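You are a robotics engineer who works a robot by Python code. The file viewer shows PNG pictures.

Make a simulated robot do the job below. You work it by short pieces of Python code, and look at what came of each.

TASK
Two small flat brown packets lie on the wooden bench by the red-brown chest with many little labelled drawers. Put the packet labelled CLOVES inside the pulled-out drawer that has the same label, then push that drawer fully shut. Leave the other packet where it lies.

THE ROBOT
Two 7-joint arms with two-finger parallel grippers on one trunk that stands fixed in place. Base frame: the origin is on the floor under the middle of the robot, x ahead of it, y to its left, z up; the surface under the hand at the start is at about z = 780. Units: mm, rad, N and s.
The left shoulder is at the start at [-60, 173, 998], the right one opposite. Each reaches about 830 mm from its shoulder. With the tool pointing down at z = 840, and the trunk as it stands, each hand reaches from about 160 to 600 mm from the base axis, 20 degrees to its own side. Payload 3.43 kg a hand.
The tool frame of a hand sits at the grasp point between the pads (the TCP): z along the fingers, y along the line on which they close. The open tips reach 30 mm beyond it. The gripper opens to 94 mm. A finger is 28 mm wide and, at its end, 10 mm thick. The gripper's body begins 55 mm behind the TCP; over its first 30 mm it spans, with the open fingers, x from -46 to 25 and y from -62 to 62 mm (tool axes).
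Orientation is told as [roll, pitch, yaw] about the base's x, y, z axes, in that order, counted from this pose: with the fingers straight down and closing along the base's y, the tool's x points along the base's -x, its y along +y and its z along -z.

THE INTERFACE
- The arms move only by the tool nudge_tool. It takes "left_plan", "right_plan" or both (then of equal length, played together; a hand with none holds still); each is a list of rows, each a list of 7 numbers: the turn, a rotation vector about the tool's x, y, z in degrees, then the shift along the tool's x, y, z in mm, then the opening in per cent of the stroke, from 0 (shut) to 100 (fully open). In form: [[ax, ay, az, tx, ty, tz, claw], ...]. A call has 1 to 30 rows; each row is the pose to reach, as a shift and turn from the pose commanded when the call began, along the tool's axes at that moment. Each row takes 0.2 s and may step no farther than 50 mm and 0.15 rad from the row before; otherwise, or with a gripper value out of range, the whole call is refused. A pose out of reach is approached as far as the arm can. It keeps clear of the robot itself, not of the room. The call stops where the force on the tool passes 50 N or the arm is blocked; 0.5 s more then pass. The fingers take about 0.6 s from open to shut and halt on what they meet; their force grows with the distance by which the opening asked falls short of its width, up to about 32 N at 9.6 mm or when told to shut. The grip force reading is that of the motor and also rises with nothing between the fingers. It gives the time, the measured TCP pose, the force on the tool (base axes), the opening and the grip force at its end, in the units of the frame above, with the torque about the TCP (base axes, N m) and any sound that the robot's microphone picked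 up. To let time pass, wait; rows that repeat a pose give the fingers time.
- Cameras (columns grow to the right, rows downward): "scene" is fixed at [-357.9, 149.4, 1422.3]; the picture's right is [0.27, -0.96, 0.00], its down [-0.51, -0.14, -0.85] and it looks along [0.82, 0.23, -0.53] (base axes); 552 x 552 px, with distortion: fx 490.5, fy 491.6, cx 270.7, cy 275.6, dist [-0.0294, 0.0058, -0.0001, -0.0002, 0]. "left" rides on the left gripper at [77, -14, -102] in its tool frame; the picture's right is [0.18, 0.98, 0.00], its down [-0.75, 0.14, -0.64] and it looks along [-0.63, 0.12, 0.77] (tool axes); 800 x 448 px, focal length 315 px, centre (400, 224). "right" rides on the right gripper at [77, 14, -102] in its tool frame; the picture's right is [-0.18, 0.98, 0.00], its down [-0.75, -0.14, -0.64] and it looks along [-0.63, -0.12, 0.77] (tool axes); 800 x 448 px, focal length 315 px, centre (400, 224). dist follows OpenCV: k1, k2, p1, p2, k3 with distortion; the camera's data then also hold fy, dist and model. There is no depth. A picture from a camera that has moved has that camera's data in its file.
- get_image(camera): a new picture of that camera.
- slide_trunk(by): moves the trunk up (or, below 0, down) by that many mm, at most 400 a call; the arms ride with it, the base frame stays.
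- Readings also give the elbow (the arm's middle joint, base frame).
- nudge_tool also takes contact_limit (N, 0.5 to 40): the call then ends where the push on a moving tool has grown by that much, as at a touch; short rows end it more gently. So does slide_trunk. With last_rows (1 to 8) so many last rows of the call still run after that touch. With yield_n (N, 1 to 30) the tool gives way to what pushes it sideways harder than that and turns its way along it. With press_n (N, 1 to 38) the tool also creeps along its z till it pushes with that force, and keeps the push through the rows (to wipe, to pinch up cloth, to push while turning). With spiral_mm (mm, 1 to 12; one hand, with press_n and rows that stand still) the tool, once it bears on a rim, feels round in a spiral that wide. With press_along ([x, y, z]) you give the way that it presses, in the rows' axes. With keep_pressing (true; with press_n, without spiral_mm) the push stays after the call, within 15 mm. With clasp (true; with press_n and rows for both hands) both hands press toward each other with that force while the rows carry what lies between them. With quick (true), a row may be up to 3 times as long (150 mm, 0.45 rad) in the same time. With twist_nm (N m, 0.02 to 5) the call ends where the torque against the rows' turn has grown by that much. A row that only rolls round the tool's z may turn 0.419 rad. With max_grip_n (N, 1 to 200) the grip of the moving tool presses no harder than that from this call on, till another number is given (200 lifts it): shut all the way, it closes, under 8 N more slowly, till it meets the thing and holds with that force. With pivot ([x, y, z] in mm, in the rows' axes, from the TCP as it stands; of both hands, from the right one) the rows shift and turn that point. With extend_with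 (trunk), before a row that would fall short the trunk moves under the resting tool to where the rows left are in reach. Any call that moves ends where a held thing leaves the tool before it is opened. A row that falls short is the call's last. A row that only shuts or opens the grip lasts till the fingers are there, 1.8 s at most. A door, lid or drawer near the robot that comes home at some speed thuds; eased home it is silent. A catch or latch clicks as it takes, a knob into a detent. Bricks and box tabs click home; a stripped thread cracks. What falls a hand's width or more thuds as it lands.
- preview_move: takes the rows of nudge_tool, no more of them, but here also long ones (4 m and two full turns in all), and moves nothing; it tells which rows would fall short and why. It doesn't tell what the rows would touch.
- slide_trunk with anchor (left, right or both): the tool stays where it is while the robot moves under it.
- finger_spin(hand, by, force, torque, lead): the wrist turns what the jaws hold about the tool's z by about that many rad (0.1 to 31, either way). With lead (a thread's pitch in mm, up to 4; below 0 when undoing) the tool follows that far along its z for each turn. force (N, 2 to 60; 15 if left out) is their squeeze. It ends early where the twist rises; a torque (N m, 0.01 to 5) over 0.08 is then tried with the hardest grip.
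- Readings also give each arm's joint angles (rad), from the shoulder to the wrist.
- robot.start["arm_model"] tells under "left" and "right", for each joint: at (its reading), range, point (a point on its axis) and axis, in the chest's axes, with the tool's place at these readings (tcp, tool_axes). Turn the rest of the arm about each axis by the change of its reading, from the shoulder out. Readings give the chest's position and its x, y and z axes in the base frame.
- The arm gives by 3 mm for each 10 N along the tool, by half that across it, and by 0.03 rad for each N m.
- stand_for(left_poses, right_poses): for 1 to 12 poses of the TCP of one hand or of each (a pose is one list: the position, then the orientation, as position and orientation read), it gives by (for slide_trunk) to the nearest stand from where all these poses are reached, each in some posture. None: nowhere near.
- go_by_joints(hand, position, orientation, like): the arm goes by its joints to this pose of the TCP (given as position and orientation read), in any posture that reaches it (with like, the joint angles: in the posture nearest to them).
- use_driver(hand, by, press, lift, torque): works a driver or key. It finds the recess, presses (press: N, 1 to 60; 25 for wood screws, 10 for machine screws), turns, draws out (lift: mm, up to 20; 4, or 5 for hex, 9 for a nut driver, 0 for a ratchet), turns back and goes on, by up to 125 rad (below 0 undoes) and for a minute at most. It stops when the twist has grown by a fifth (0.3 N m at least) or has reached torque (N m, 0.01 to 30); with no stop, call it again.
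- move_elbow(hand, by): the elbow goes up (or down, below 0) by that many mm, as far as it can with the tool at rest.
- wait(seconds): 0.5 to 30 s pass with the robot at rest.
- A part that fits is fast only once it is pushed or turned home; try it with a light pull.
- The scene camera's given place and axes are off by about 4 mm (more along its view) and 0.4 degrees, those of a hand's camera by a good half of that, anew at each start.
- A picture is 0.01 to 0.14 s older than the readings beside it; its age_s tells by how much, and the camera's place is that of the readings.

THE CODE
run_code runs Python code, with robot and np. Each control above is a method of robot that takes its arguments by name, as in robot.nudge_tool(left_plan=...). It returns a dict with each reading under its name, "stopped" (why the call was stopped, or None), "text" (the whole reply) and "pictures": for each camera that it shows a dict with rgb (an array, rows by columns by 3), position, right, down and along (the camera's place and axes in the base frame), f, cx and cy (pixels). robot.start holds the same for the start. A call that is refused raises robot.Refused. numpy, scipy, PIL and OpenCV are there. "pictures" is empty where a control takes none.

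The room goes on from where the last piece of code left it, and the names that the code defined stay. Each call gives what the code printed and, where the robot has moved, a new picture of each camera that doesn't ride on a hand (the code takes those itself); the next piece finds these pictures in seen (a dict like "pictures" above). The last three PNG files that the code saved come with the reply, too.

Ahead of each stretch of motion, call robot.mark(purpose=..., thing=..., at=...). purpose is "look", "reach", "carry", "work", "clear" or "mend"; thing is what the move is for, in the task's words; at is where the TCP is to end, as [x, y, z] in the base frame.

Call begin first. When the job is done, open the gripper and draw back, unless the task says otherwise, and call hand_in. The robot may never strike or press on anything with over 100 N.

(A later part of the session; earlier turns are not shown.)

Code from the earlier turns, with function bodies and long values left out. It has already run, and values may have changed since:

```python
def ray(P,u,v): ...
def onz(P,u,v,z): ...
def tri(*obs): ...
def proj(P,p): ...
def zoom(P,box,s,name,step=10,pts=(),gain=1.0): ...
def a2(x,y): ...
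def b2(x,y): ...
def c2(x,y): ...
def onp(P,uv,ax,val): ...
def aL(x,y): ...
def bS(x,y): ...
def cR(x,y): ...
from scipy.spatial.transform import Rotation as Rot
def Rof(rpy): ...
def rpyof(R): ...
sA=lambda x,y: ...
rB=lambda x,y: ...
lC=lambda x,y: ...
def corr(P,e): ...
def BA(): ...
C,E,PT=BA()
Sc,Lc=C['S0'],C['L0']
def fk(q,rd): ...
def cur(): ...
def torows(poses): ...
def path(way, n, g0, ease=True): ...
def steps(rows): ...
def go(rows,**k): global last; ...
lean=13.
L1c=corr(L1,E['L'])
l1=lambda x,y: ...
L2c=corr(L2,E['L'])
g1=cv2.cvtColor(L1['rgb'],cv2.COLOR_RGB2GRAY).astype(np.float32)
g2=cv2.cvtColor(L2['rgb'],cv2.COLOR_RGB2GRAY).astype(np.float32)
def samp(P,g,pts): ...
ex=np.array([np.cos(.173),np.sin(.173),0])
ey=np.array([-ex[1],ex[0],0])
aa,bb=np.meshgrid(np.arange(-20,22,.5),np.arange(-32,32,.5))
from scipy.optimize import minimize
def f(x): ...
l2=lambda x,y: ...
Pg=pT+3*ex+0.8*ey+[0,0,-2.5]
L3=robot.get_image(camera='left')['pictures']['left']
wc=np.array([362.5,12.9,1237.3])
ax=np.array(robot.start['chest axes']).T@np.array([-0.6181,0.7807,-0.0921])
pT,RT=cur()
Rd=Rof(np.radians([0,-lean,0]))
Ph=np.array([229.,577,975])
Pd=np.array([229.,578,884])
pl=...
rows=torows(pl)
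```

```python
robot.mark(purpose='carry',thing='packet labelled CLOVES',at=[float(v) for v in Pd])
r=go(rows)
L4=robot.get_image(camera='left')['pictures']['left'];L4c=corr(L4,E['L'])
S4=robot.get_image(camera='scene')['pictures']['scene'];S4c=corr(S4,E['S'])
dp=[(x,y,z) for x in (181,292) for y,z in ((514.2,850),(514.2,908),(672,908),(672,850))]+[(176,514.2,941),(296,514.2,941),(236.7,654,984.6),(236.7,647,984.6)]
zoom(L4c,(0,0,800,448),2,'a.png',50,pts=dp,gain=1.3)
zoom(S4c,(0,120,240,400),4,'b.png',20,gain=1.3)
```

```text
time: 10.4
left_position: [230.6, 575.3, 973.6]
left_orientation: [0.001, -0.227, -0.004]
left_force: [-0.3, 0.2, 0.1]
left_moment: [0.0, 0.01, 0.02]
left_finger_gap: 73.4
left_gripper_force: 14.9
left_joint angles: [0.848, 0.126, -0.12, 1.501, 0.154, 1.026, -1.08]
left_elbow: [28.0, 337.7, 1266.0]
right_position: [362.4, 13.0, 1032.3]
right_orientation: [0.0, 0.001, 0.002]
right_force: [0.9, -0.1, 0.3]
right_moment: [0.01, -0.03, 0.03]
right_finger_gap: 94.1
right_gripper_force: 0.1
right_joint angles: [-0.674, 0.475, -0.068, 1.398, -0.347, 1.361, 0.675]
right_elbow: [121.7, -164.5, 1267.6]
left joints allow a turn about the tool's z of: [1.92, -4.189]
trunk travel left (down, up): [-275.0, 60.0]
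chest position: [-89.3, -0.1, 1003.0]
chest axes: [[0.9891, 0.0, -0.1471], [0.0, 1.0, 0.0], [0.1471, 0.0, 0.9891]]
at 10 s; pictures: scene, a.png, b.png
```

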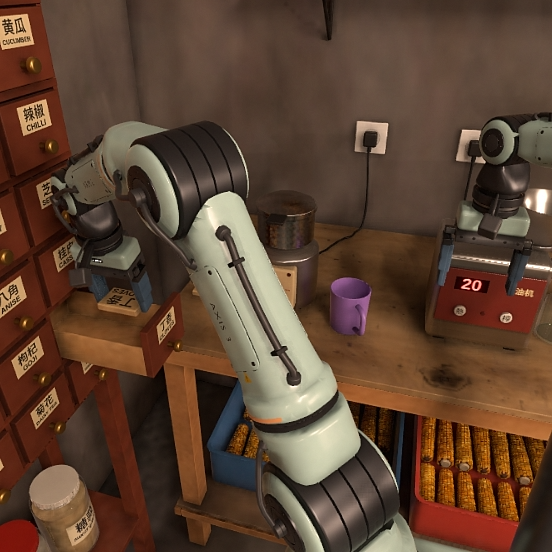

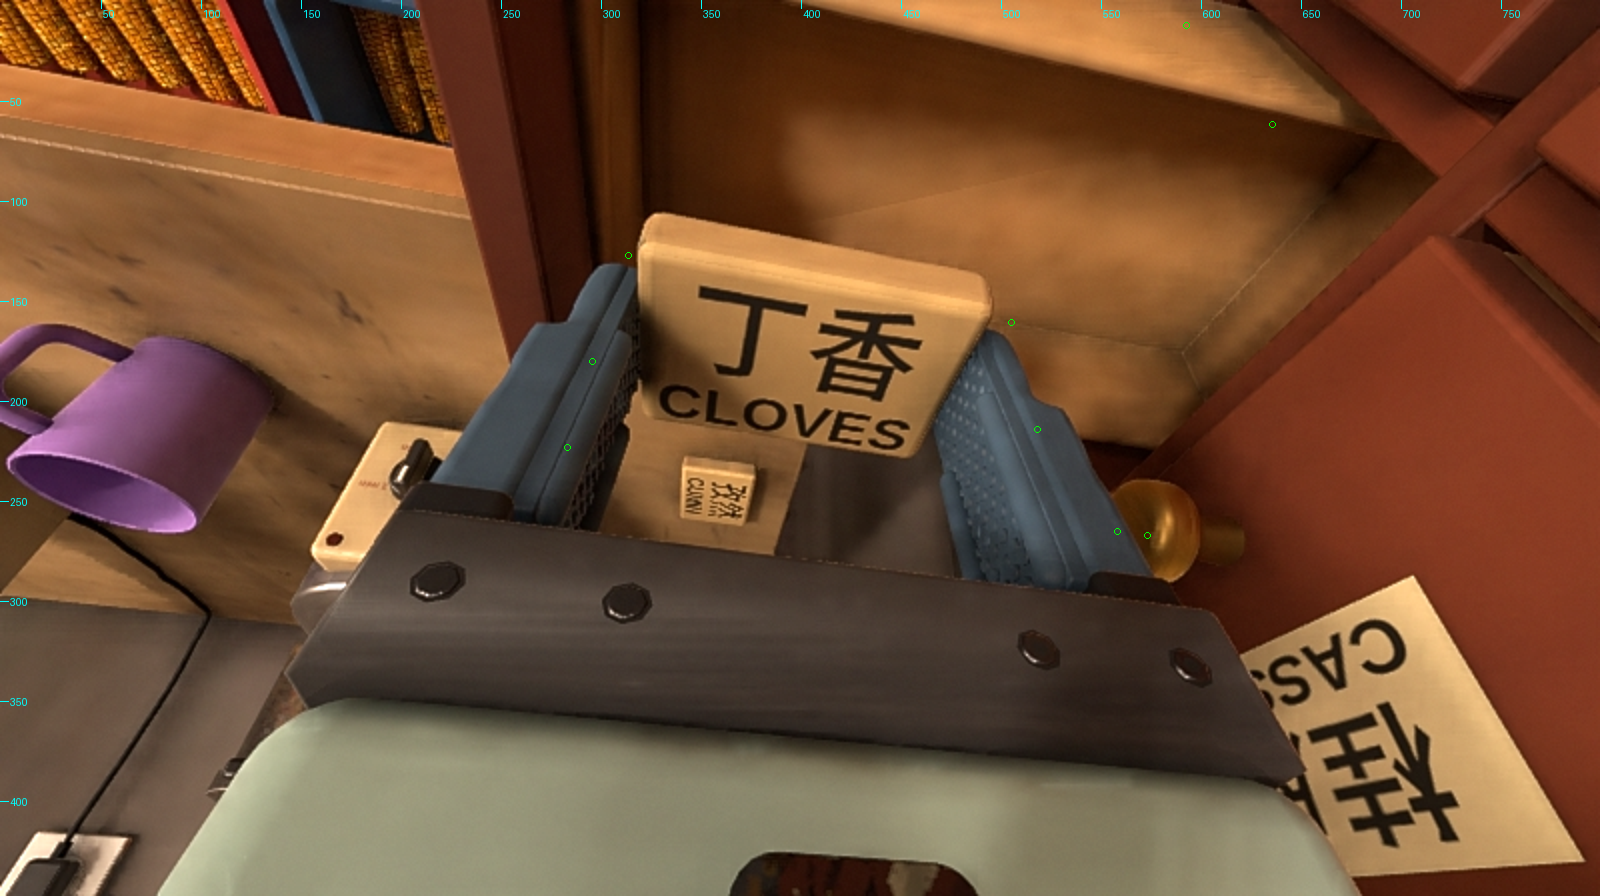

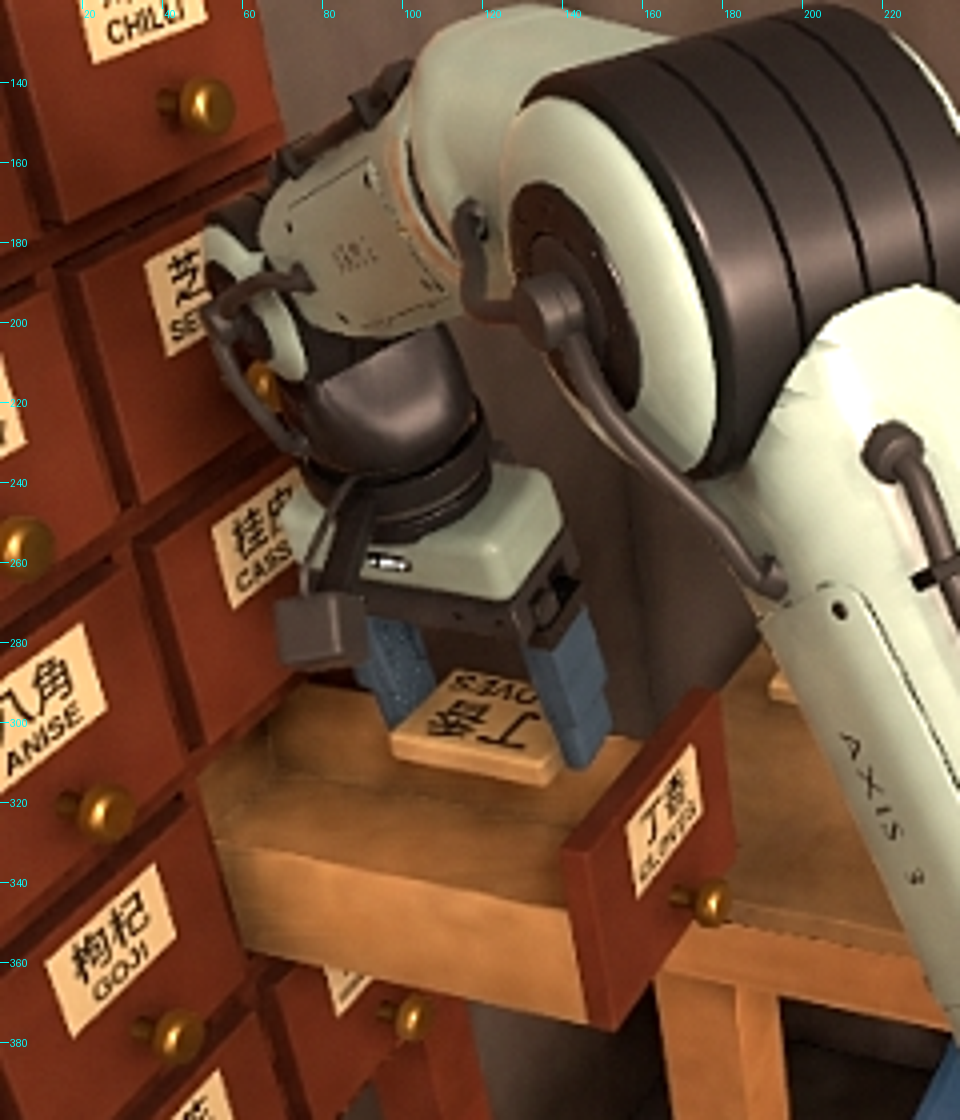

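```python
l4=lambda x,y:(x/2-.5,y/2-.5)
print('knob',tri((L4c,*l4(1155,531)),(Sc,*c2(487,577))), [onp(L4c,l4(*p),0,236.7) for p in [(1110,525),(1198,535),(1243,542)]])
print('front top edges',[onz(L4c,*l4(*p),941) for p in [(420,0),(485,270),(490,0),(540,290)]])
print('inner wall',[onz(L4c,*l4(*p),908) for p in [(578,0),(603,250),(640,0),(640,200)]])
print('near wall top',[onz(L4c,*l4(*p),908) for p in [(835,0),(1375,140)]])
print('back floor corner',tri((L4c,*l4(1183,352)),(Lc,*a2(1200,455)),(Sc,*c2(412,795))))
print('cassia near bot',tri((L4c,*l4(1432,237)),(Sc,*c2(310,758))))
print('label',tri((L4c,*l4(1413,576)),(Sc,*c2(350,553))),tri((L4c,*l4(1584,861)),(Sc,*c2(317,432))))
zoom(L4c,(180,0,380,180),5,'a.png',20,gain=2.2)
```

```text
knob (array([228.5, 648. , 989.7]), [0.9, 0.9]) [array([236.7, 645.7, 983.2]), array([236.7, 666.9, 982.7]), array([236.7, 677.8, 982.9])]
front top edges [array([179.1, 504.2, 941. ]), array([231.8, 503.2, 941. ]), array([176.9, 515.3, 941. ]), array([235. , 514.7, 941. ])]
inner wall [array([186.4, 519.7, 908. ]), array([246.4, 520.7, 908. ]), array([184. , 532.1, 908. ]), array([228.9, 531.2, 908. ])]
near wall top [array([176.5, 570.6, 908. ]), array([179.5, 696.5, 908. ])]
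back floor corner (array([292.1, 750.9, 849.6]), [0.1, 0.2, 0.3])
cassia near bot (array([175.2, 673.9, 958.8]), [0.5, 0.5])
label (array([ 204.5,  670.4, 1007.9]), [0.6, 0.6]) (array([ 205.6,  672.1, 1044.9]), [0.4, 0.4])
at 10 s; pictures: a.png
```

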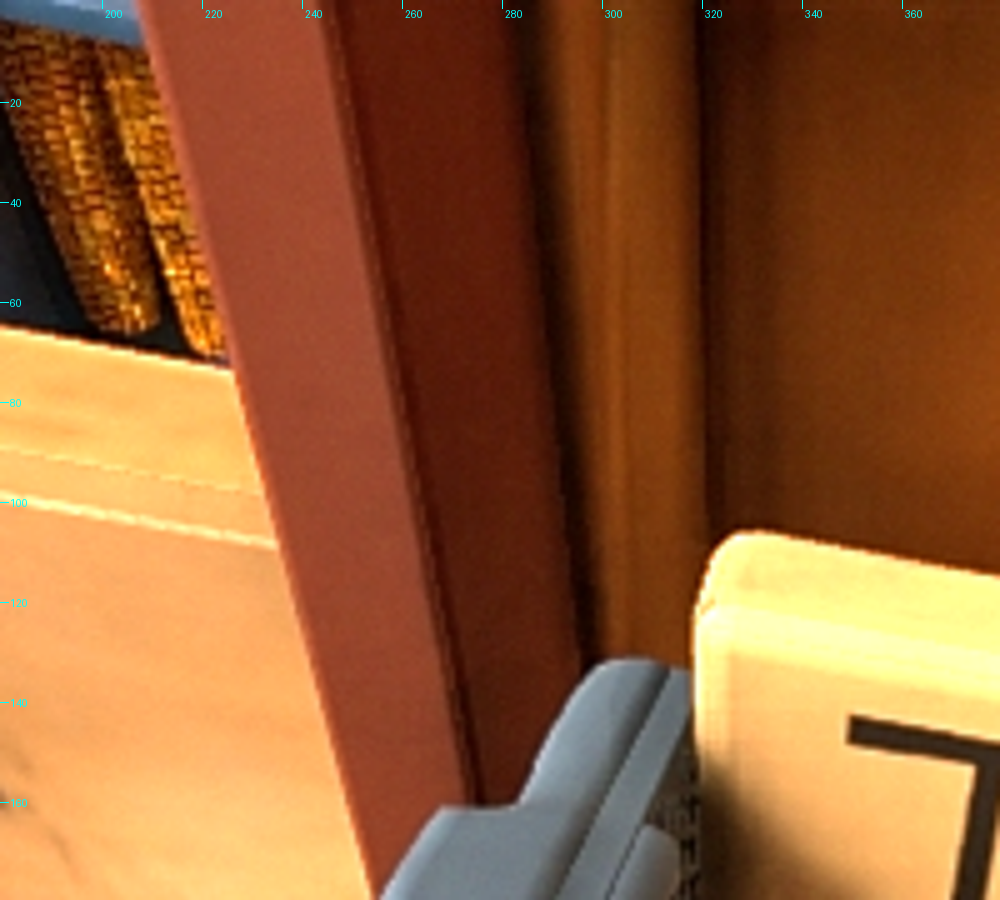

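```python
pT,RT=cur()
for uv in [l4(285,675),l4(1303,775),l4(1213,610)]:
    o,d=ray(L4c,*uv);o=RT.T@(o-pT);d=RT.T@d;print(o+d*(25-o[0])/d[0])
Pd=np.array([229.5,582.5,882.8])
robot.mark(purpose='carry',thing='packet labelled CLOVES',at=[float(v) for v in Pd])
pl=path([([229.5,581.5,935],Rd,0),(Pd,Rd,0)],10,0)
rows=torows(pl);print(steps(rows))
r=go(rows,contact_limit=4)
L5=robot.get_image(camera='left')['pictures']['left'];L5c=corr(L5,E['L'])
S5=robot.get_image(camera='scene')['pictures']['scene'];S5c=corr(S5,E['S'])
zoom(L5c,(0,0,800,448),2,'a.png',50,gain=1.5)
zoom(S5c,(0,160,240,400),4,'b.png',20,gain=1.3)
```

```text
[ 25.  -45.5 -75.1]
[ 25.   45.3 -75.5]
[ 25.   46.4 -56.5]
(np.float64(12.32517596983973), np.float64(0.0011894377427917988))
time: 15.0
left_position: [229.3, 584.4, 884.7]
left_orientation: [0.001, -0.227, -0.004]
left_force: [-0.4, 0.3, 1.0]
left_moment: [-0.03, -0.05, 0.0]
left_finger_gap: 73.4
left_gripper_force: 15.3
left_joint angles: [0.888, 0.26, -0.122, 1.59, 0.227, 0.815, -1.183]
left_elbow: [48.1, 365.0, 1235.3]
right_position: [362.4, 12.9, 1032.2]
right_orientation: [0.0, 0.001, 0.002]
right_force: [0.4, 0.0, 0.6]
right_moment: [-0.05, -0.01, 0.03]
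right_finger_gap: 94.1
right_gripper_force: 0.0
right_joint angles: [-0.674, 0.475, -0.068, 1.398, -0.347, 1.361, 0.675]
right_elbow: [121.7, -164.5, 1267.6]
left joints allow a turn about the tool's z of: [1.92, -4.712]
trunk travel left (down, up): [-275.0, 60.0]
chest position: [-89.3, -0.1, 1003.0]
chest axes: [[0.9891, 0.0, -0.1471], [0.0, 1.0, 0.0], [0.1471, 0.0, 0.9891]]
stopped in row 10 (left hand): the force on the tool changed by as much as was asked; the commanded pose now lies on the row's line, as far along as the tool got
at 15 s; pictures: scene, a.png, b.png
```

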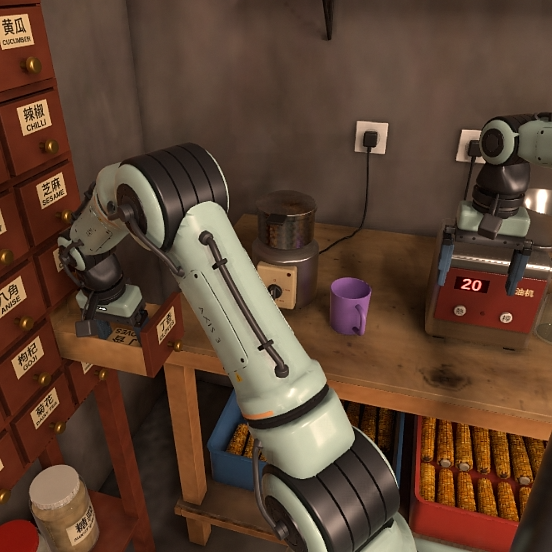

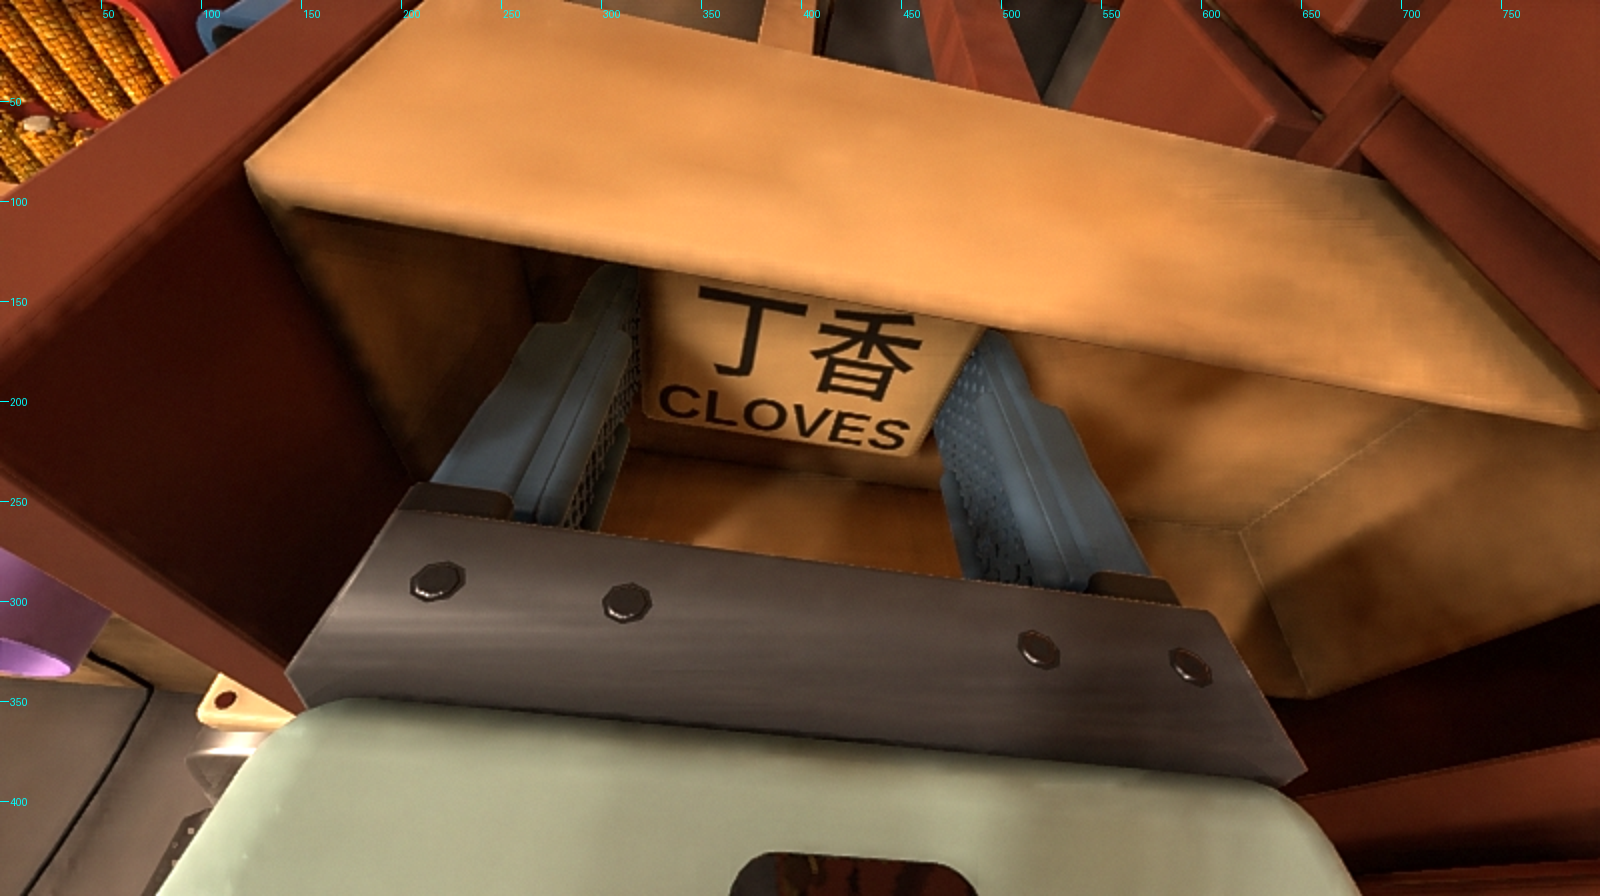

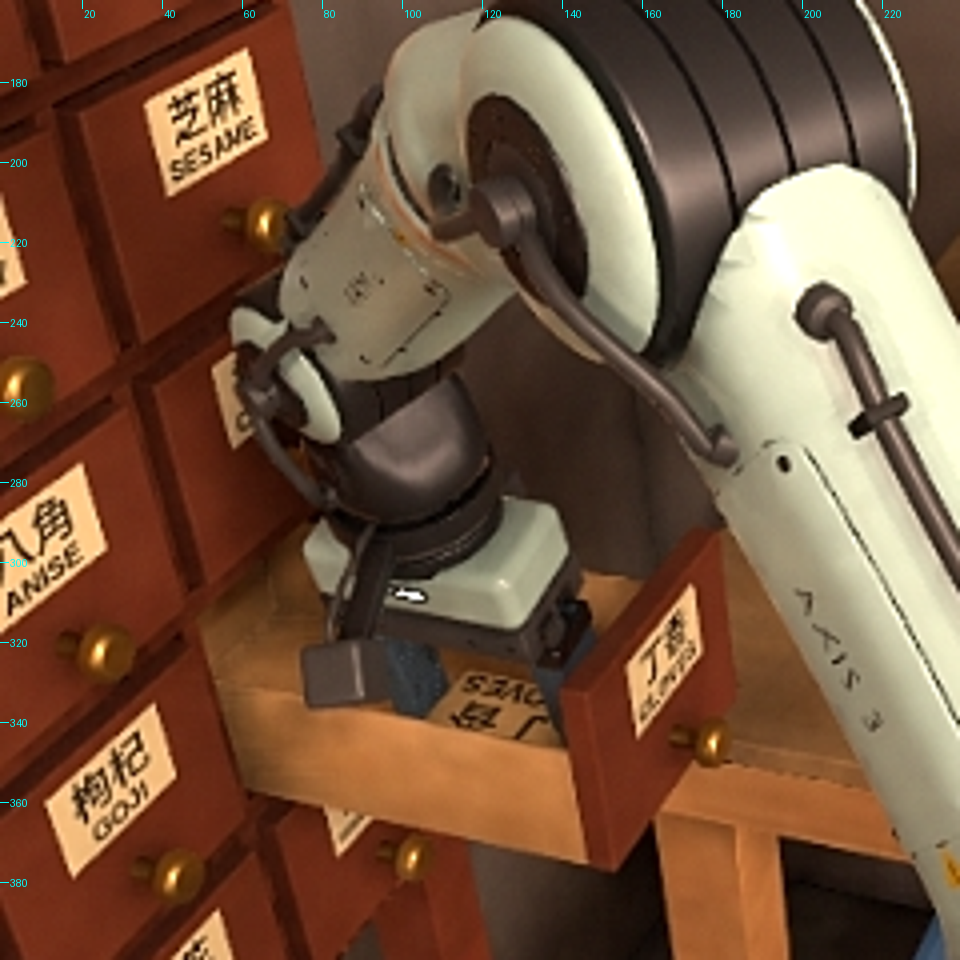

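```python
pT,RT=cur()
Rx=lambda a:Rot.from_euler('x',a,degrees=True).as_matrix()
def tp(t,a,g):
    R=Rx(a)@Rd;return (np.array(t,float)-30*R[:,2],R,g)
t0=pT+30*RT[:,2];print(t0)
out=[(pT,RT,87),(pT,RT,87),(pT+[0,0,8],RT,87),(pT+[0,-1,24],RT,87),(pT+[0,-4,46],RT,80),tp([236,577,925],2,66),tp([236,571,945],5,52),tp([236,564,958],9,40)]
nxt=[tp([236,525,972],25,0),tp([236,480,955],45,0),tp([236,484,906],60,0)]
push=[tp([236,y,906],60,0) for y in (520,570,620,668)]
print(steps(torows(out)))
print(robot.preview_move(left_plan=torows(out+nxt+push))['text'])
```

```text
[236.1 584.4 855.5]
(np.float64(23.925198777875032), np.float64(0.06981321164572626))
every row is in reach
at 15 s; pictures: scene
```

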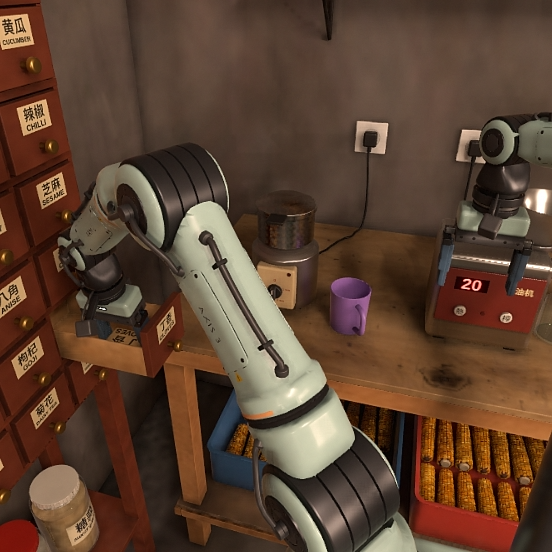

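```python
robot.mark(purpose='clear',thing='packet labelled CLOVES',at=[float(v) for v in out[-1][0]])
r=go(torows(out[:1]+out[2:]))
L6=robot.get_image(camera='left')['pictures']['left'];L6c=corr(L6,E['L'])
S6=robot.get_image(camera='scene')['pictures']['scene'];S6c=corr(S6,E['S'])
zoom(L6c,(0,0,800,448),2,'a.png',50,gain=1.5)
zoom(S6c,(0,160,240,400),4,'b.png',20,gain=1.3)
```

```text
time: 17.7
left_position: [231.8, 560.9, 986.9]
left_orientation: [0.16, -0.224, -0.03]
left_force: [0.8, 0.6, -1.1]
left_moment: [-0.01, 0.0, 0.0]
left_finger_gap: 37.9
left_gripper_force: 0.0
left_joint angles: [0.77, 0.002, -0.108, 1.667, -0.021, 0.845, -0.935]
left_elbow: [5.8, 310.3, 1285.7]
right_position: [362.5, 12.9, 1032.3]
right_orientation: [0.0, 0.001, 0.002]
right_force: [-0.2, 0.7, 0.0]
right_moment: [-0.02, -0.01, 0.0]
right_finger_gap: 94.1
right_gripper_force: 0.0
right_joint angles: [-0.674, 0.475, -0.068, 1.398, -0.347, 1.361, 0.675]
right_elbow: [121.7, -164.5, 1267.6]
left joints allow a turn about the tool's z of: [1.92, -3.84]
trunk travel left (down, up): [-275.0, 60.0]
chest position: [-89.2, -0.1, 1003.0]
chest axes: [[0.9891, 0.0, -0.1472], [0.0, 1.0, 0.0], [0.1472, 0.0, 0.9891]]
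at 18 s; pictures: scene, a.png, b.png
```

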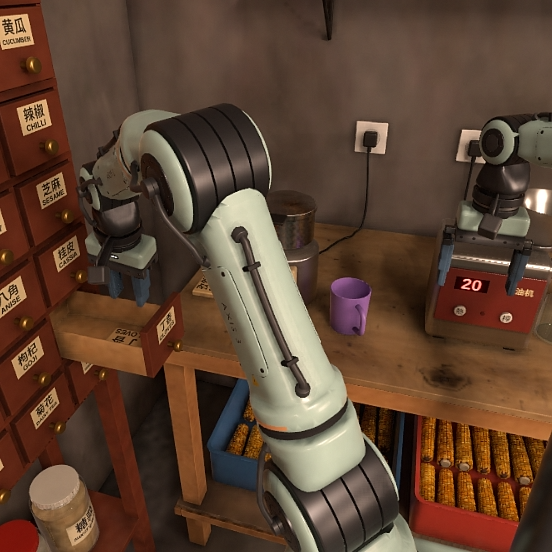

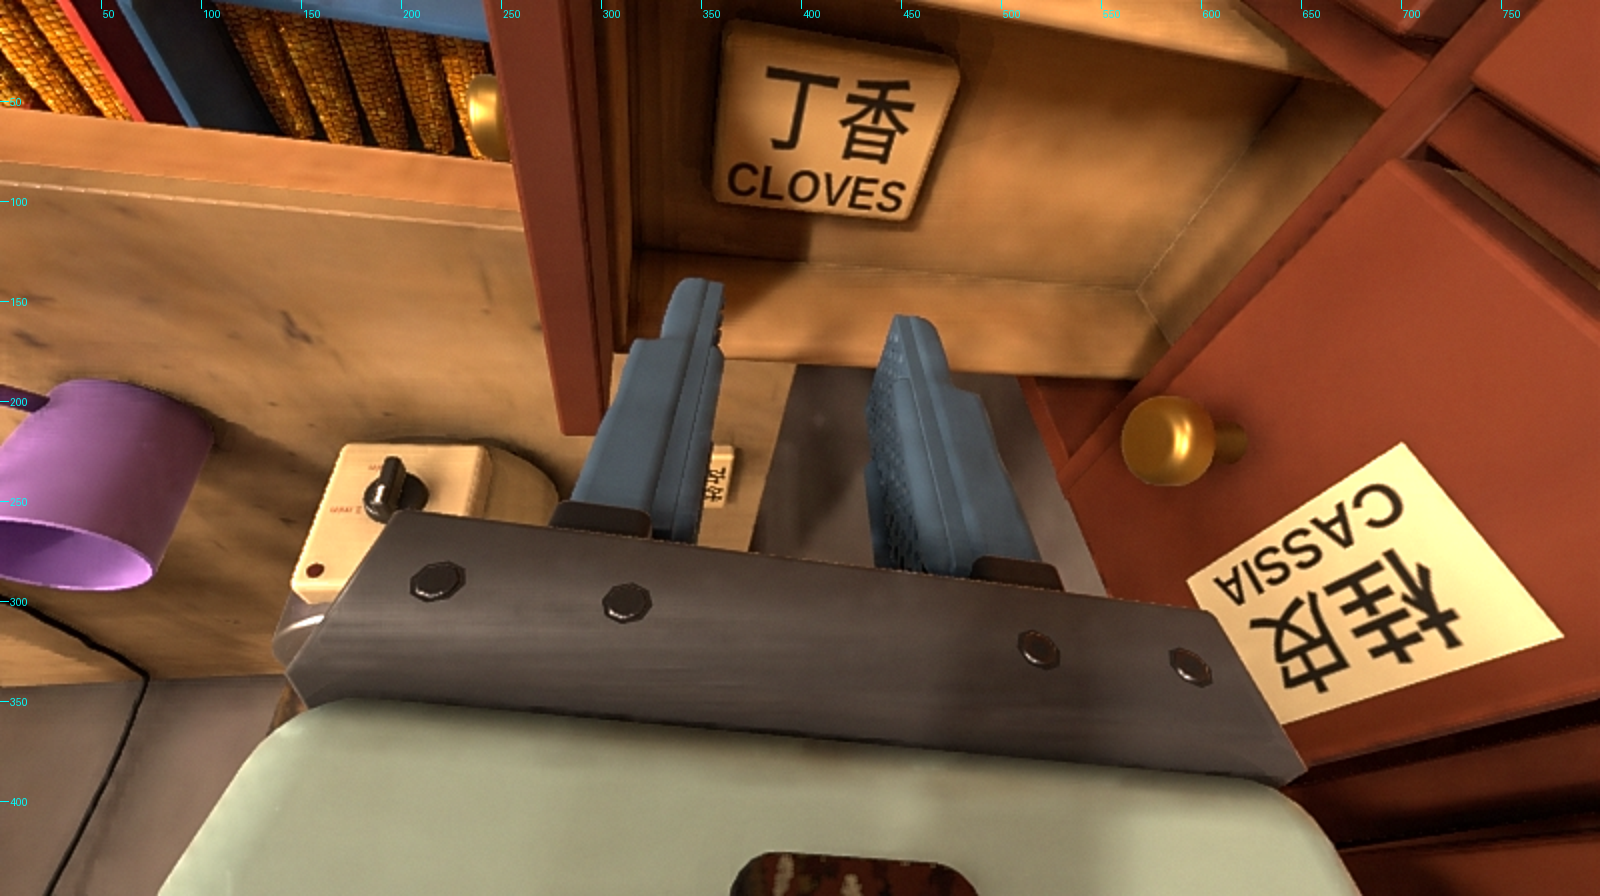

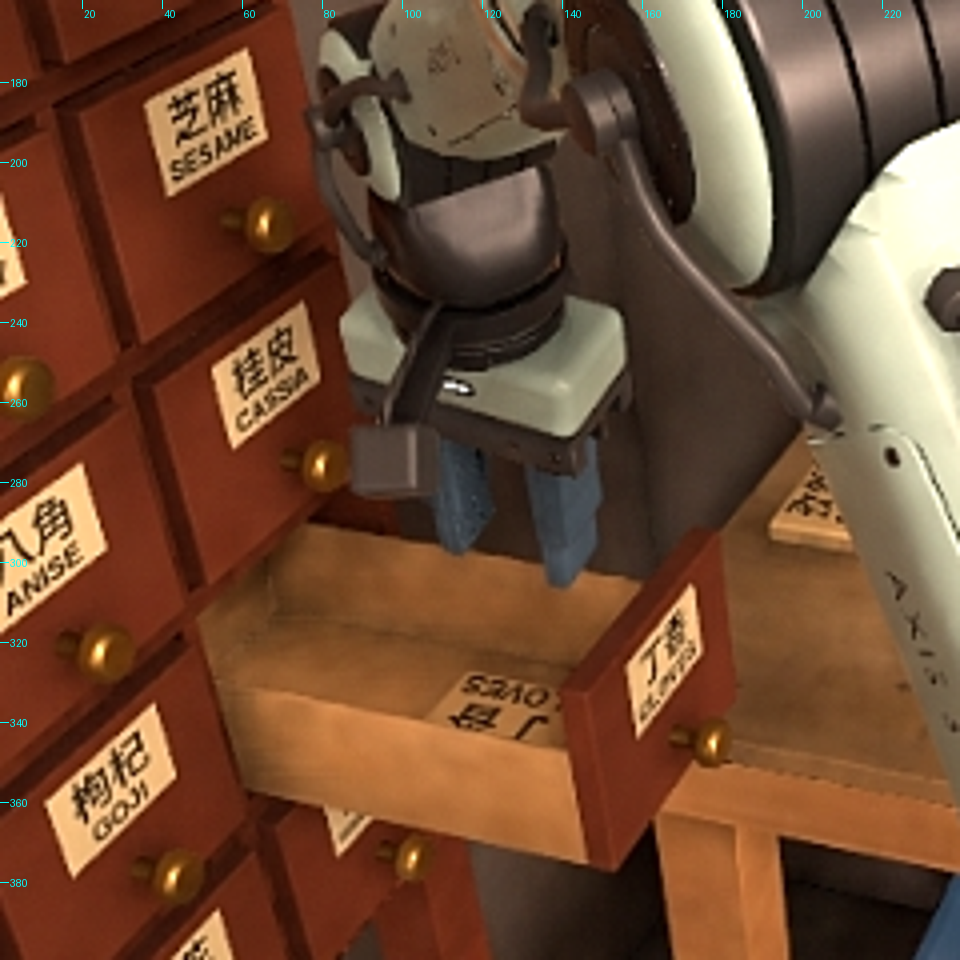

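```python
nxt=[tp([236,525,972],24,4),tp([236,482,958],43,0),tp([236,478,925],55,0),tp([236,484,907],60,0)]
pl=path(nxt,12,40);rows=torows(pl);print(steps(rows))
for p,R,g in pl:
    h=g*.47
    pts=np.array([p+R@np.array([x,s*(h+w),z]) for x in(-14,14) for s in(-1,1) for z,w in [(30,10),(15,10),(5,15),(-25,15),(-55,15)]]+[p+R@np.array([x,y,z]) for x in(-46,25) for y in(-53,53) for z in(-55,-110)])
    dy=np.maximum(np.maximum(502-pts[:,1],pts[:,1]-515),0);dz=np.maximum(pts[:,2]-941,0)
    print(p+30*R[:,2],round(g),round(np.hypot(dy,dz).min(),1))
pv=robot.preview_move(left_plan=rows)['text'];print(pv)
assert 'every row is in reach' in pv and steps(rows)[1]<.15
robot.mark(purpose='reach',thing='pulled-out drawer labelled CLOVES',at=[float(v) for v in pl[-1][0]])
r=go(rows)
L7=robot.get_image(camera='left')['pictures']['left'];L7c=corr(L7,E['L'])
zoom(L7c,(0,0,800,448),2,'a.png',50,gain=1.5)
```

```text
(np.float64(19.07101993132797), np.float64(0.1009771978065025))
[238.  559.6 961.2] 33 23.5
[237.3 550.8 965.3] 23 23.0
[236.5 539.6 969.3] 12 23.0
[236.  527.  971.8] 4 23.2
[236.  512.5 971.5] 2 22.4
[236.  496.7 967.6] 1 21.8
[236.  484.9 961.4] 0 25.5
[236.  480.3 953.1] 0 21.2
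[236.  478.  939.1] 0 15.7
[236.  477.9 925.6] 0 15.7
[236.  480.8 914.8] 0 13.3
[236. 484. 907.] 0 10.3
every row is in reach
time: 20.7
left_position: [227.9, 459.1, 922.1]
left_orientation: [1.062, -0.116, -0.198]
left_force: [0.6, -0.5, -0.1]
left_moment: [0.03, -0.02, -0.02]
left_finger_gap: 0.1
left_gripper_force: 0.1
left_joint angles: [1.058, 0.073, 0.73, 2.489, -2.063, 1.155, 1.197]
left_elbow: [26.5, 312.7, 1276.0]
right_position: [362.5, 12.8, 1032.3]
right_orientation: [0.0, 0.001, 0.002]
right_force: [-0.4, 0.1, -0.5]
right_moment: [0.02, 0.02, 0.01]
right_finger_gap: 94.1
right_gripper_force: 0.1
right_joint angles: [-0.674, 0.475, -0.068, 1.398, -0.347, 1.361, 0.675]
right_elbow: [121.7, -164.5, 1267.6]
left joints allow a turn about the tool's z of: [4.189, -1.745]
trunk travel left (down, up): [-275.0, 60.0]
chest position: [-89.3, -0.2, 1003.0]
chest axes: [[0.9891, 0.0, -0.1471], [0.0, 1.0, 0.0001], [0.1471, -0.0001, 0.9891]]
at 21 s; pictures: scene, a.png
```

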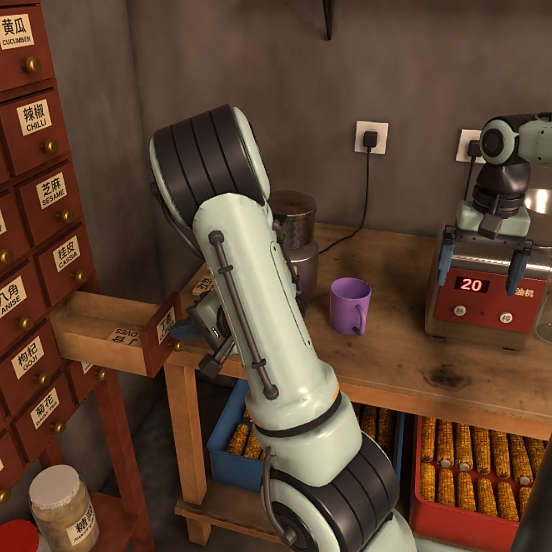

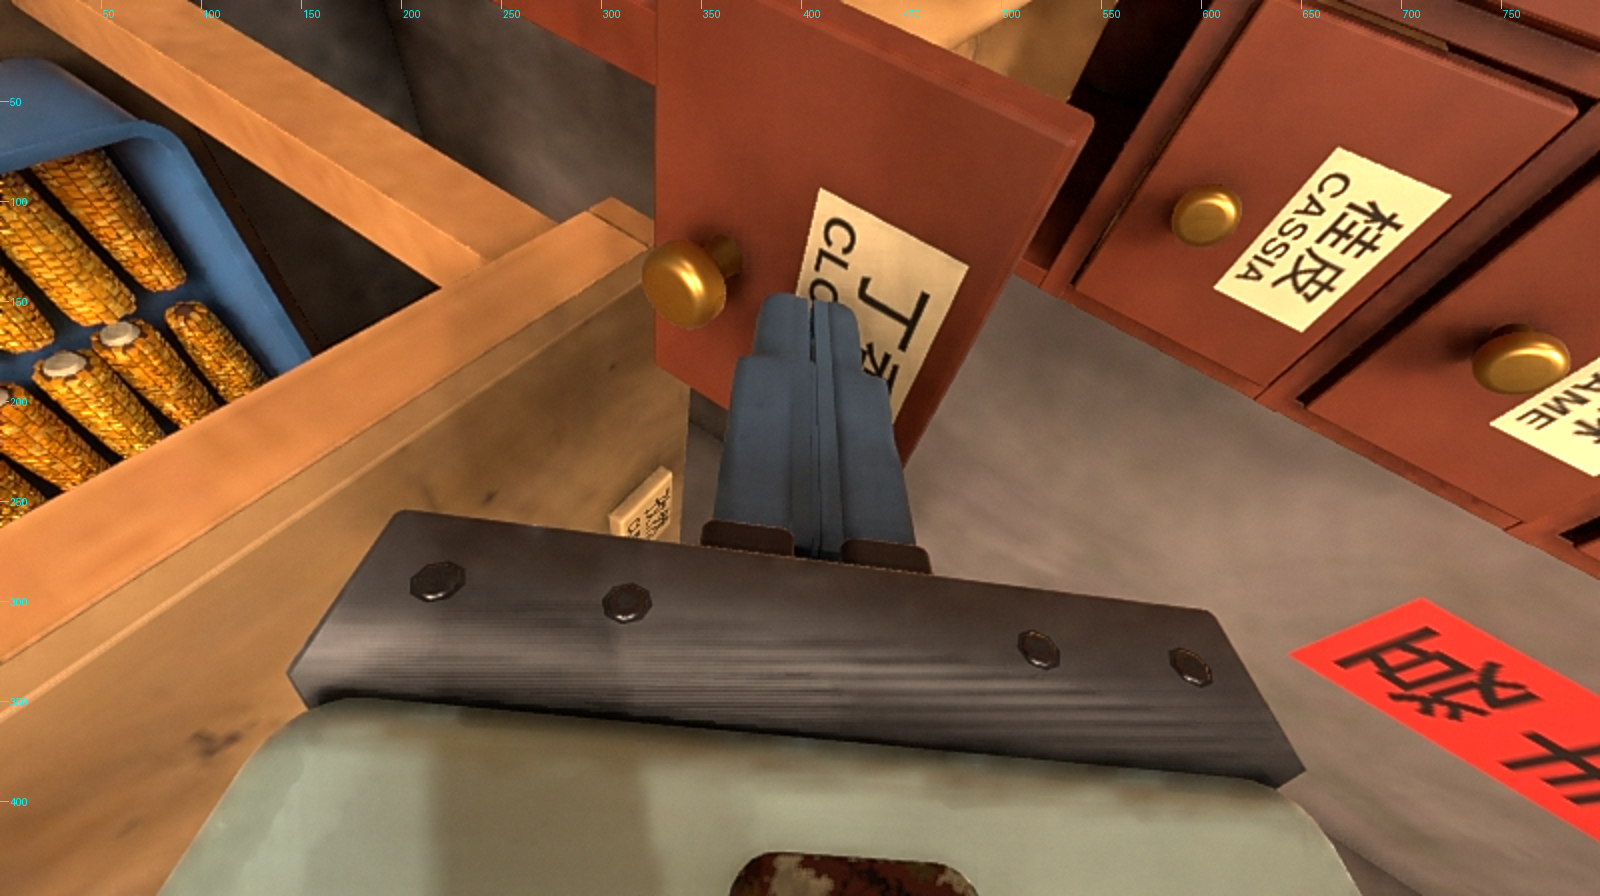

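```python
Pend=tp([236,665,907],60,0)[0]
robot.mark(purpose='work',thing='pulled-out drawer labelled CLOVES',at=[float(v) for v in Pend])
ys=[489,495,502,511,522,535,549,563,577,591,604,616,627,636,642,646]
rows=torows([tp([236,y,907],60,0) for y in ys]);print(steps(rows))
pv=robot.preview_move(left_plan=rows)['text'];print(pv);assert 'every row is in reach' in pv
r=go(rows)
L8=robot.get_image(camera='left')['pictures']['left'];L8c=corr(L8,E['L'])
S8=robot.get_image(camera='scene')['pictures']['scene'];S8c=corr(S8,E['S'])
zoom(L8c,(0,0,800,448),2,'a.png',50,gain=1.5)
zoom(S8c,(0,180,240,420),4,'b.png',20,gain=1.3)
```

```text
(np.float64(14.000000000000057), np.float64(0.004887594718142162))
every row is in reach
time: 24.2
left_position: [227.8, 617.8, 921.1]
left_orientation: [1.055, -0.106, -0.197]
left_force: [0.2, -2.9, -0.1]
left_moment: [-0.02, -0.01, 0.0]
left_finger_gap: 0.1
left_gripper_force: 0.0
left_joint angles: [1.328, 0.178, 0.597, 2.119, -2.323, 0.782, 1.058]
left_elbow: [18.8, 358.7, 1256.2]
right_position: [362.5, 12.9, 1032.2]
right_orientation: [0.0, 0.001, 0.002]
right_force: [0.1, 0.8, 0.1]
right_moment: [-0.02, 0.02, 0.0]
right_finger_gap: 94.1
right_gripper_force: 0.0
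right_joint angles: [-0.674, 0.475, -0.068, 1.398, -0.347, 1.361, 0.675]
right_elbow: [121.7, -164.5, 1267.6]
left joints allow a turn about the tool's z of: [4.189, -3.316]
trunk travel left (down, up): [-275.0, 60.0]
chest position: [-89.2, -0.1, 1003.0]
chest axes: [[0.9891, 0.0, -0.1472], [0.0, 1.0, 0.0], [0.1472, 0.0, 0.9891]]
at 24 s; pictures: scene, a.png, b.png
```

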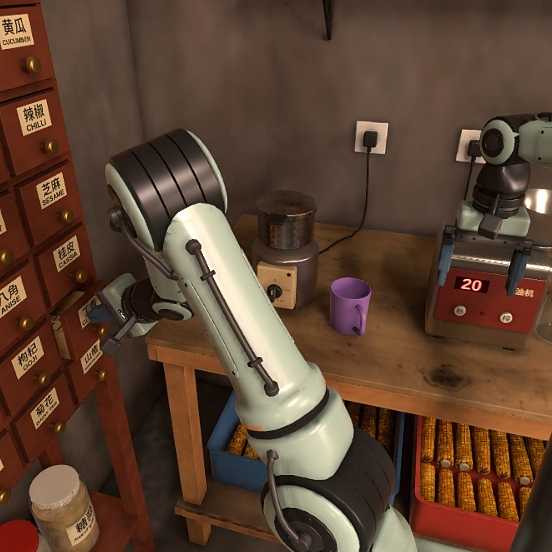

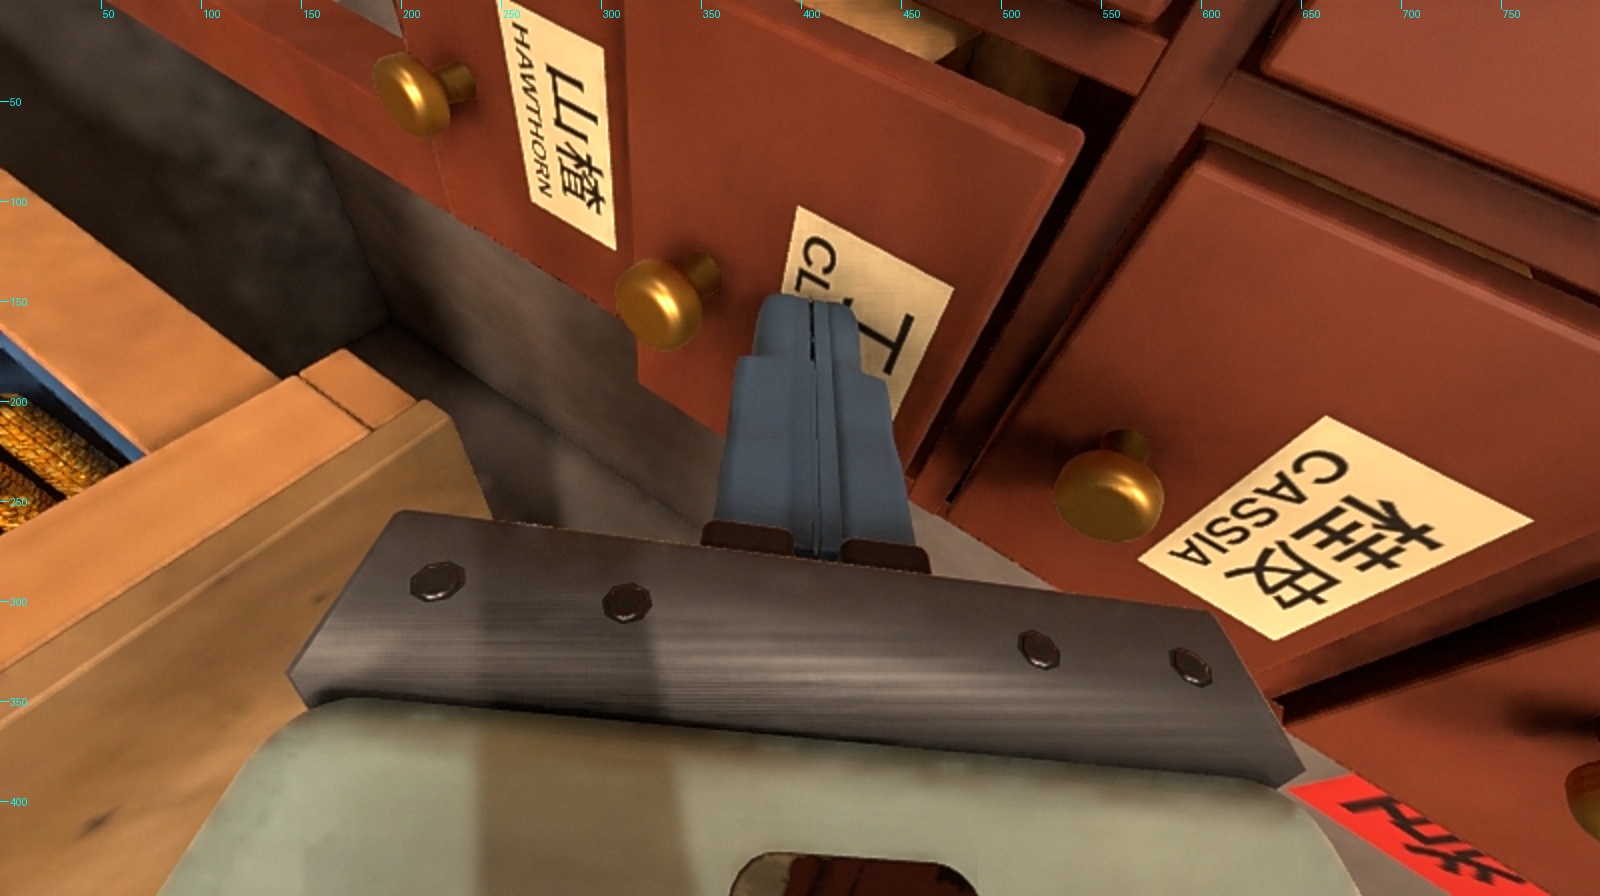

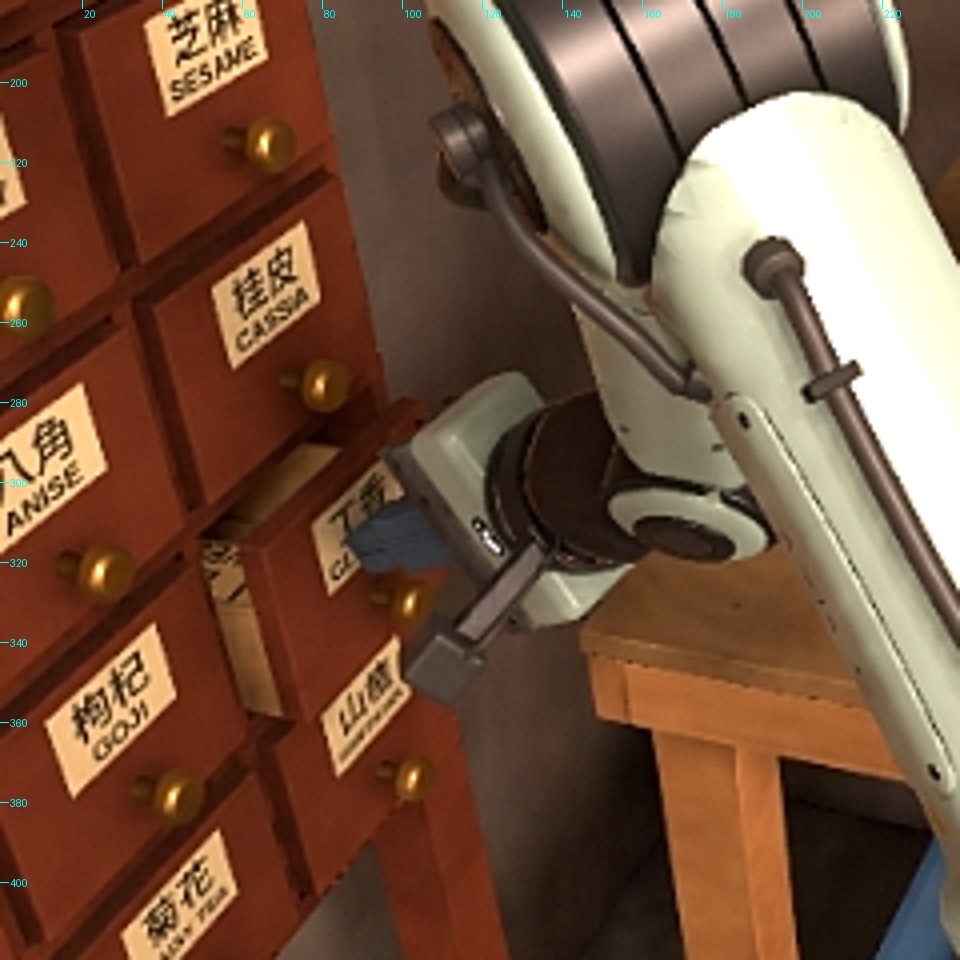

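```python
pT,RT=cur()
robot.mark(purpose='work',thing='pulled-out drawer labelled CLOVES',at=[float(v) for v in pT+[0,25,0]])
rows=torows([(pT+[0,d,0],RT,0) for d in (4,8.5,13,17,20,22.5,24.5,26.5,28.5,30.5,32.5,34.5)])
r=go(rows,contact_limit=8)
L9=robot.get_image(camera='left')['pictures']['left'];L9c=corr(L9,E['L'])
S9=robot.get_image(camera='scene')['pictures']['scene'];S9c=corr(S9,E['S'])
zoom(L9c,(0,0,800,448),2,'a.png',50,gain=1.5)
zoom(S9c,(0,220,160,420),5,'b.png',20,gain=1.5)
```

```text
time: 26.8
left_position: [228.6, 640.4, 920.1]
left_orientation: [1.049, -0.107, -0.197]
left_force: [0.7, -5.2, -0.9]
left_moment: [-0.07, -0.01, -0.01]
left_finger_gap: 0.1
left_gripper_force: 0.0
left_joint angles: [1.337, 0.208, 0.572, 2.049, -2.33, 0.731, 1.026]
left_elbow: [17.7, 361.7, 1247.9]
right_position: [362.5, 12.5, 1032.3]
right_orientation: [0.0, 0.001, 0.002]
right_force: [-1.3, 0.5, -0.9]
right_moment: [0.03, -0.01, 0.02]
right_finger_gap: 94.1
right_gripper_force: 0.1
right_joint angles: [-0.674, 0.475, -0.068, 1.398, -0.347, 1.361, 0.675]
right_elbow: [121.7, -164.5, 1267.6]
left joints allow a turn about the tool's z of: [4.189, -3.316]
trunk travel left (down, up): [-275.0, 60.0]
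chest position: [-89.3, -0.6, 1003.0]
chest axes: [[0.9891, 0.0001, -0.1471], [0.0, 1.0, 0.0005], [0.1471, -0.0005, 0.9891]]
heard: thud
stopped in row 10 (left hand): the force on the tool changed by as much as was asked; the commanded pose now lies on the row's line, as far along as the tool got
at 27 s; pictures: scene, a.png, b.png
```

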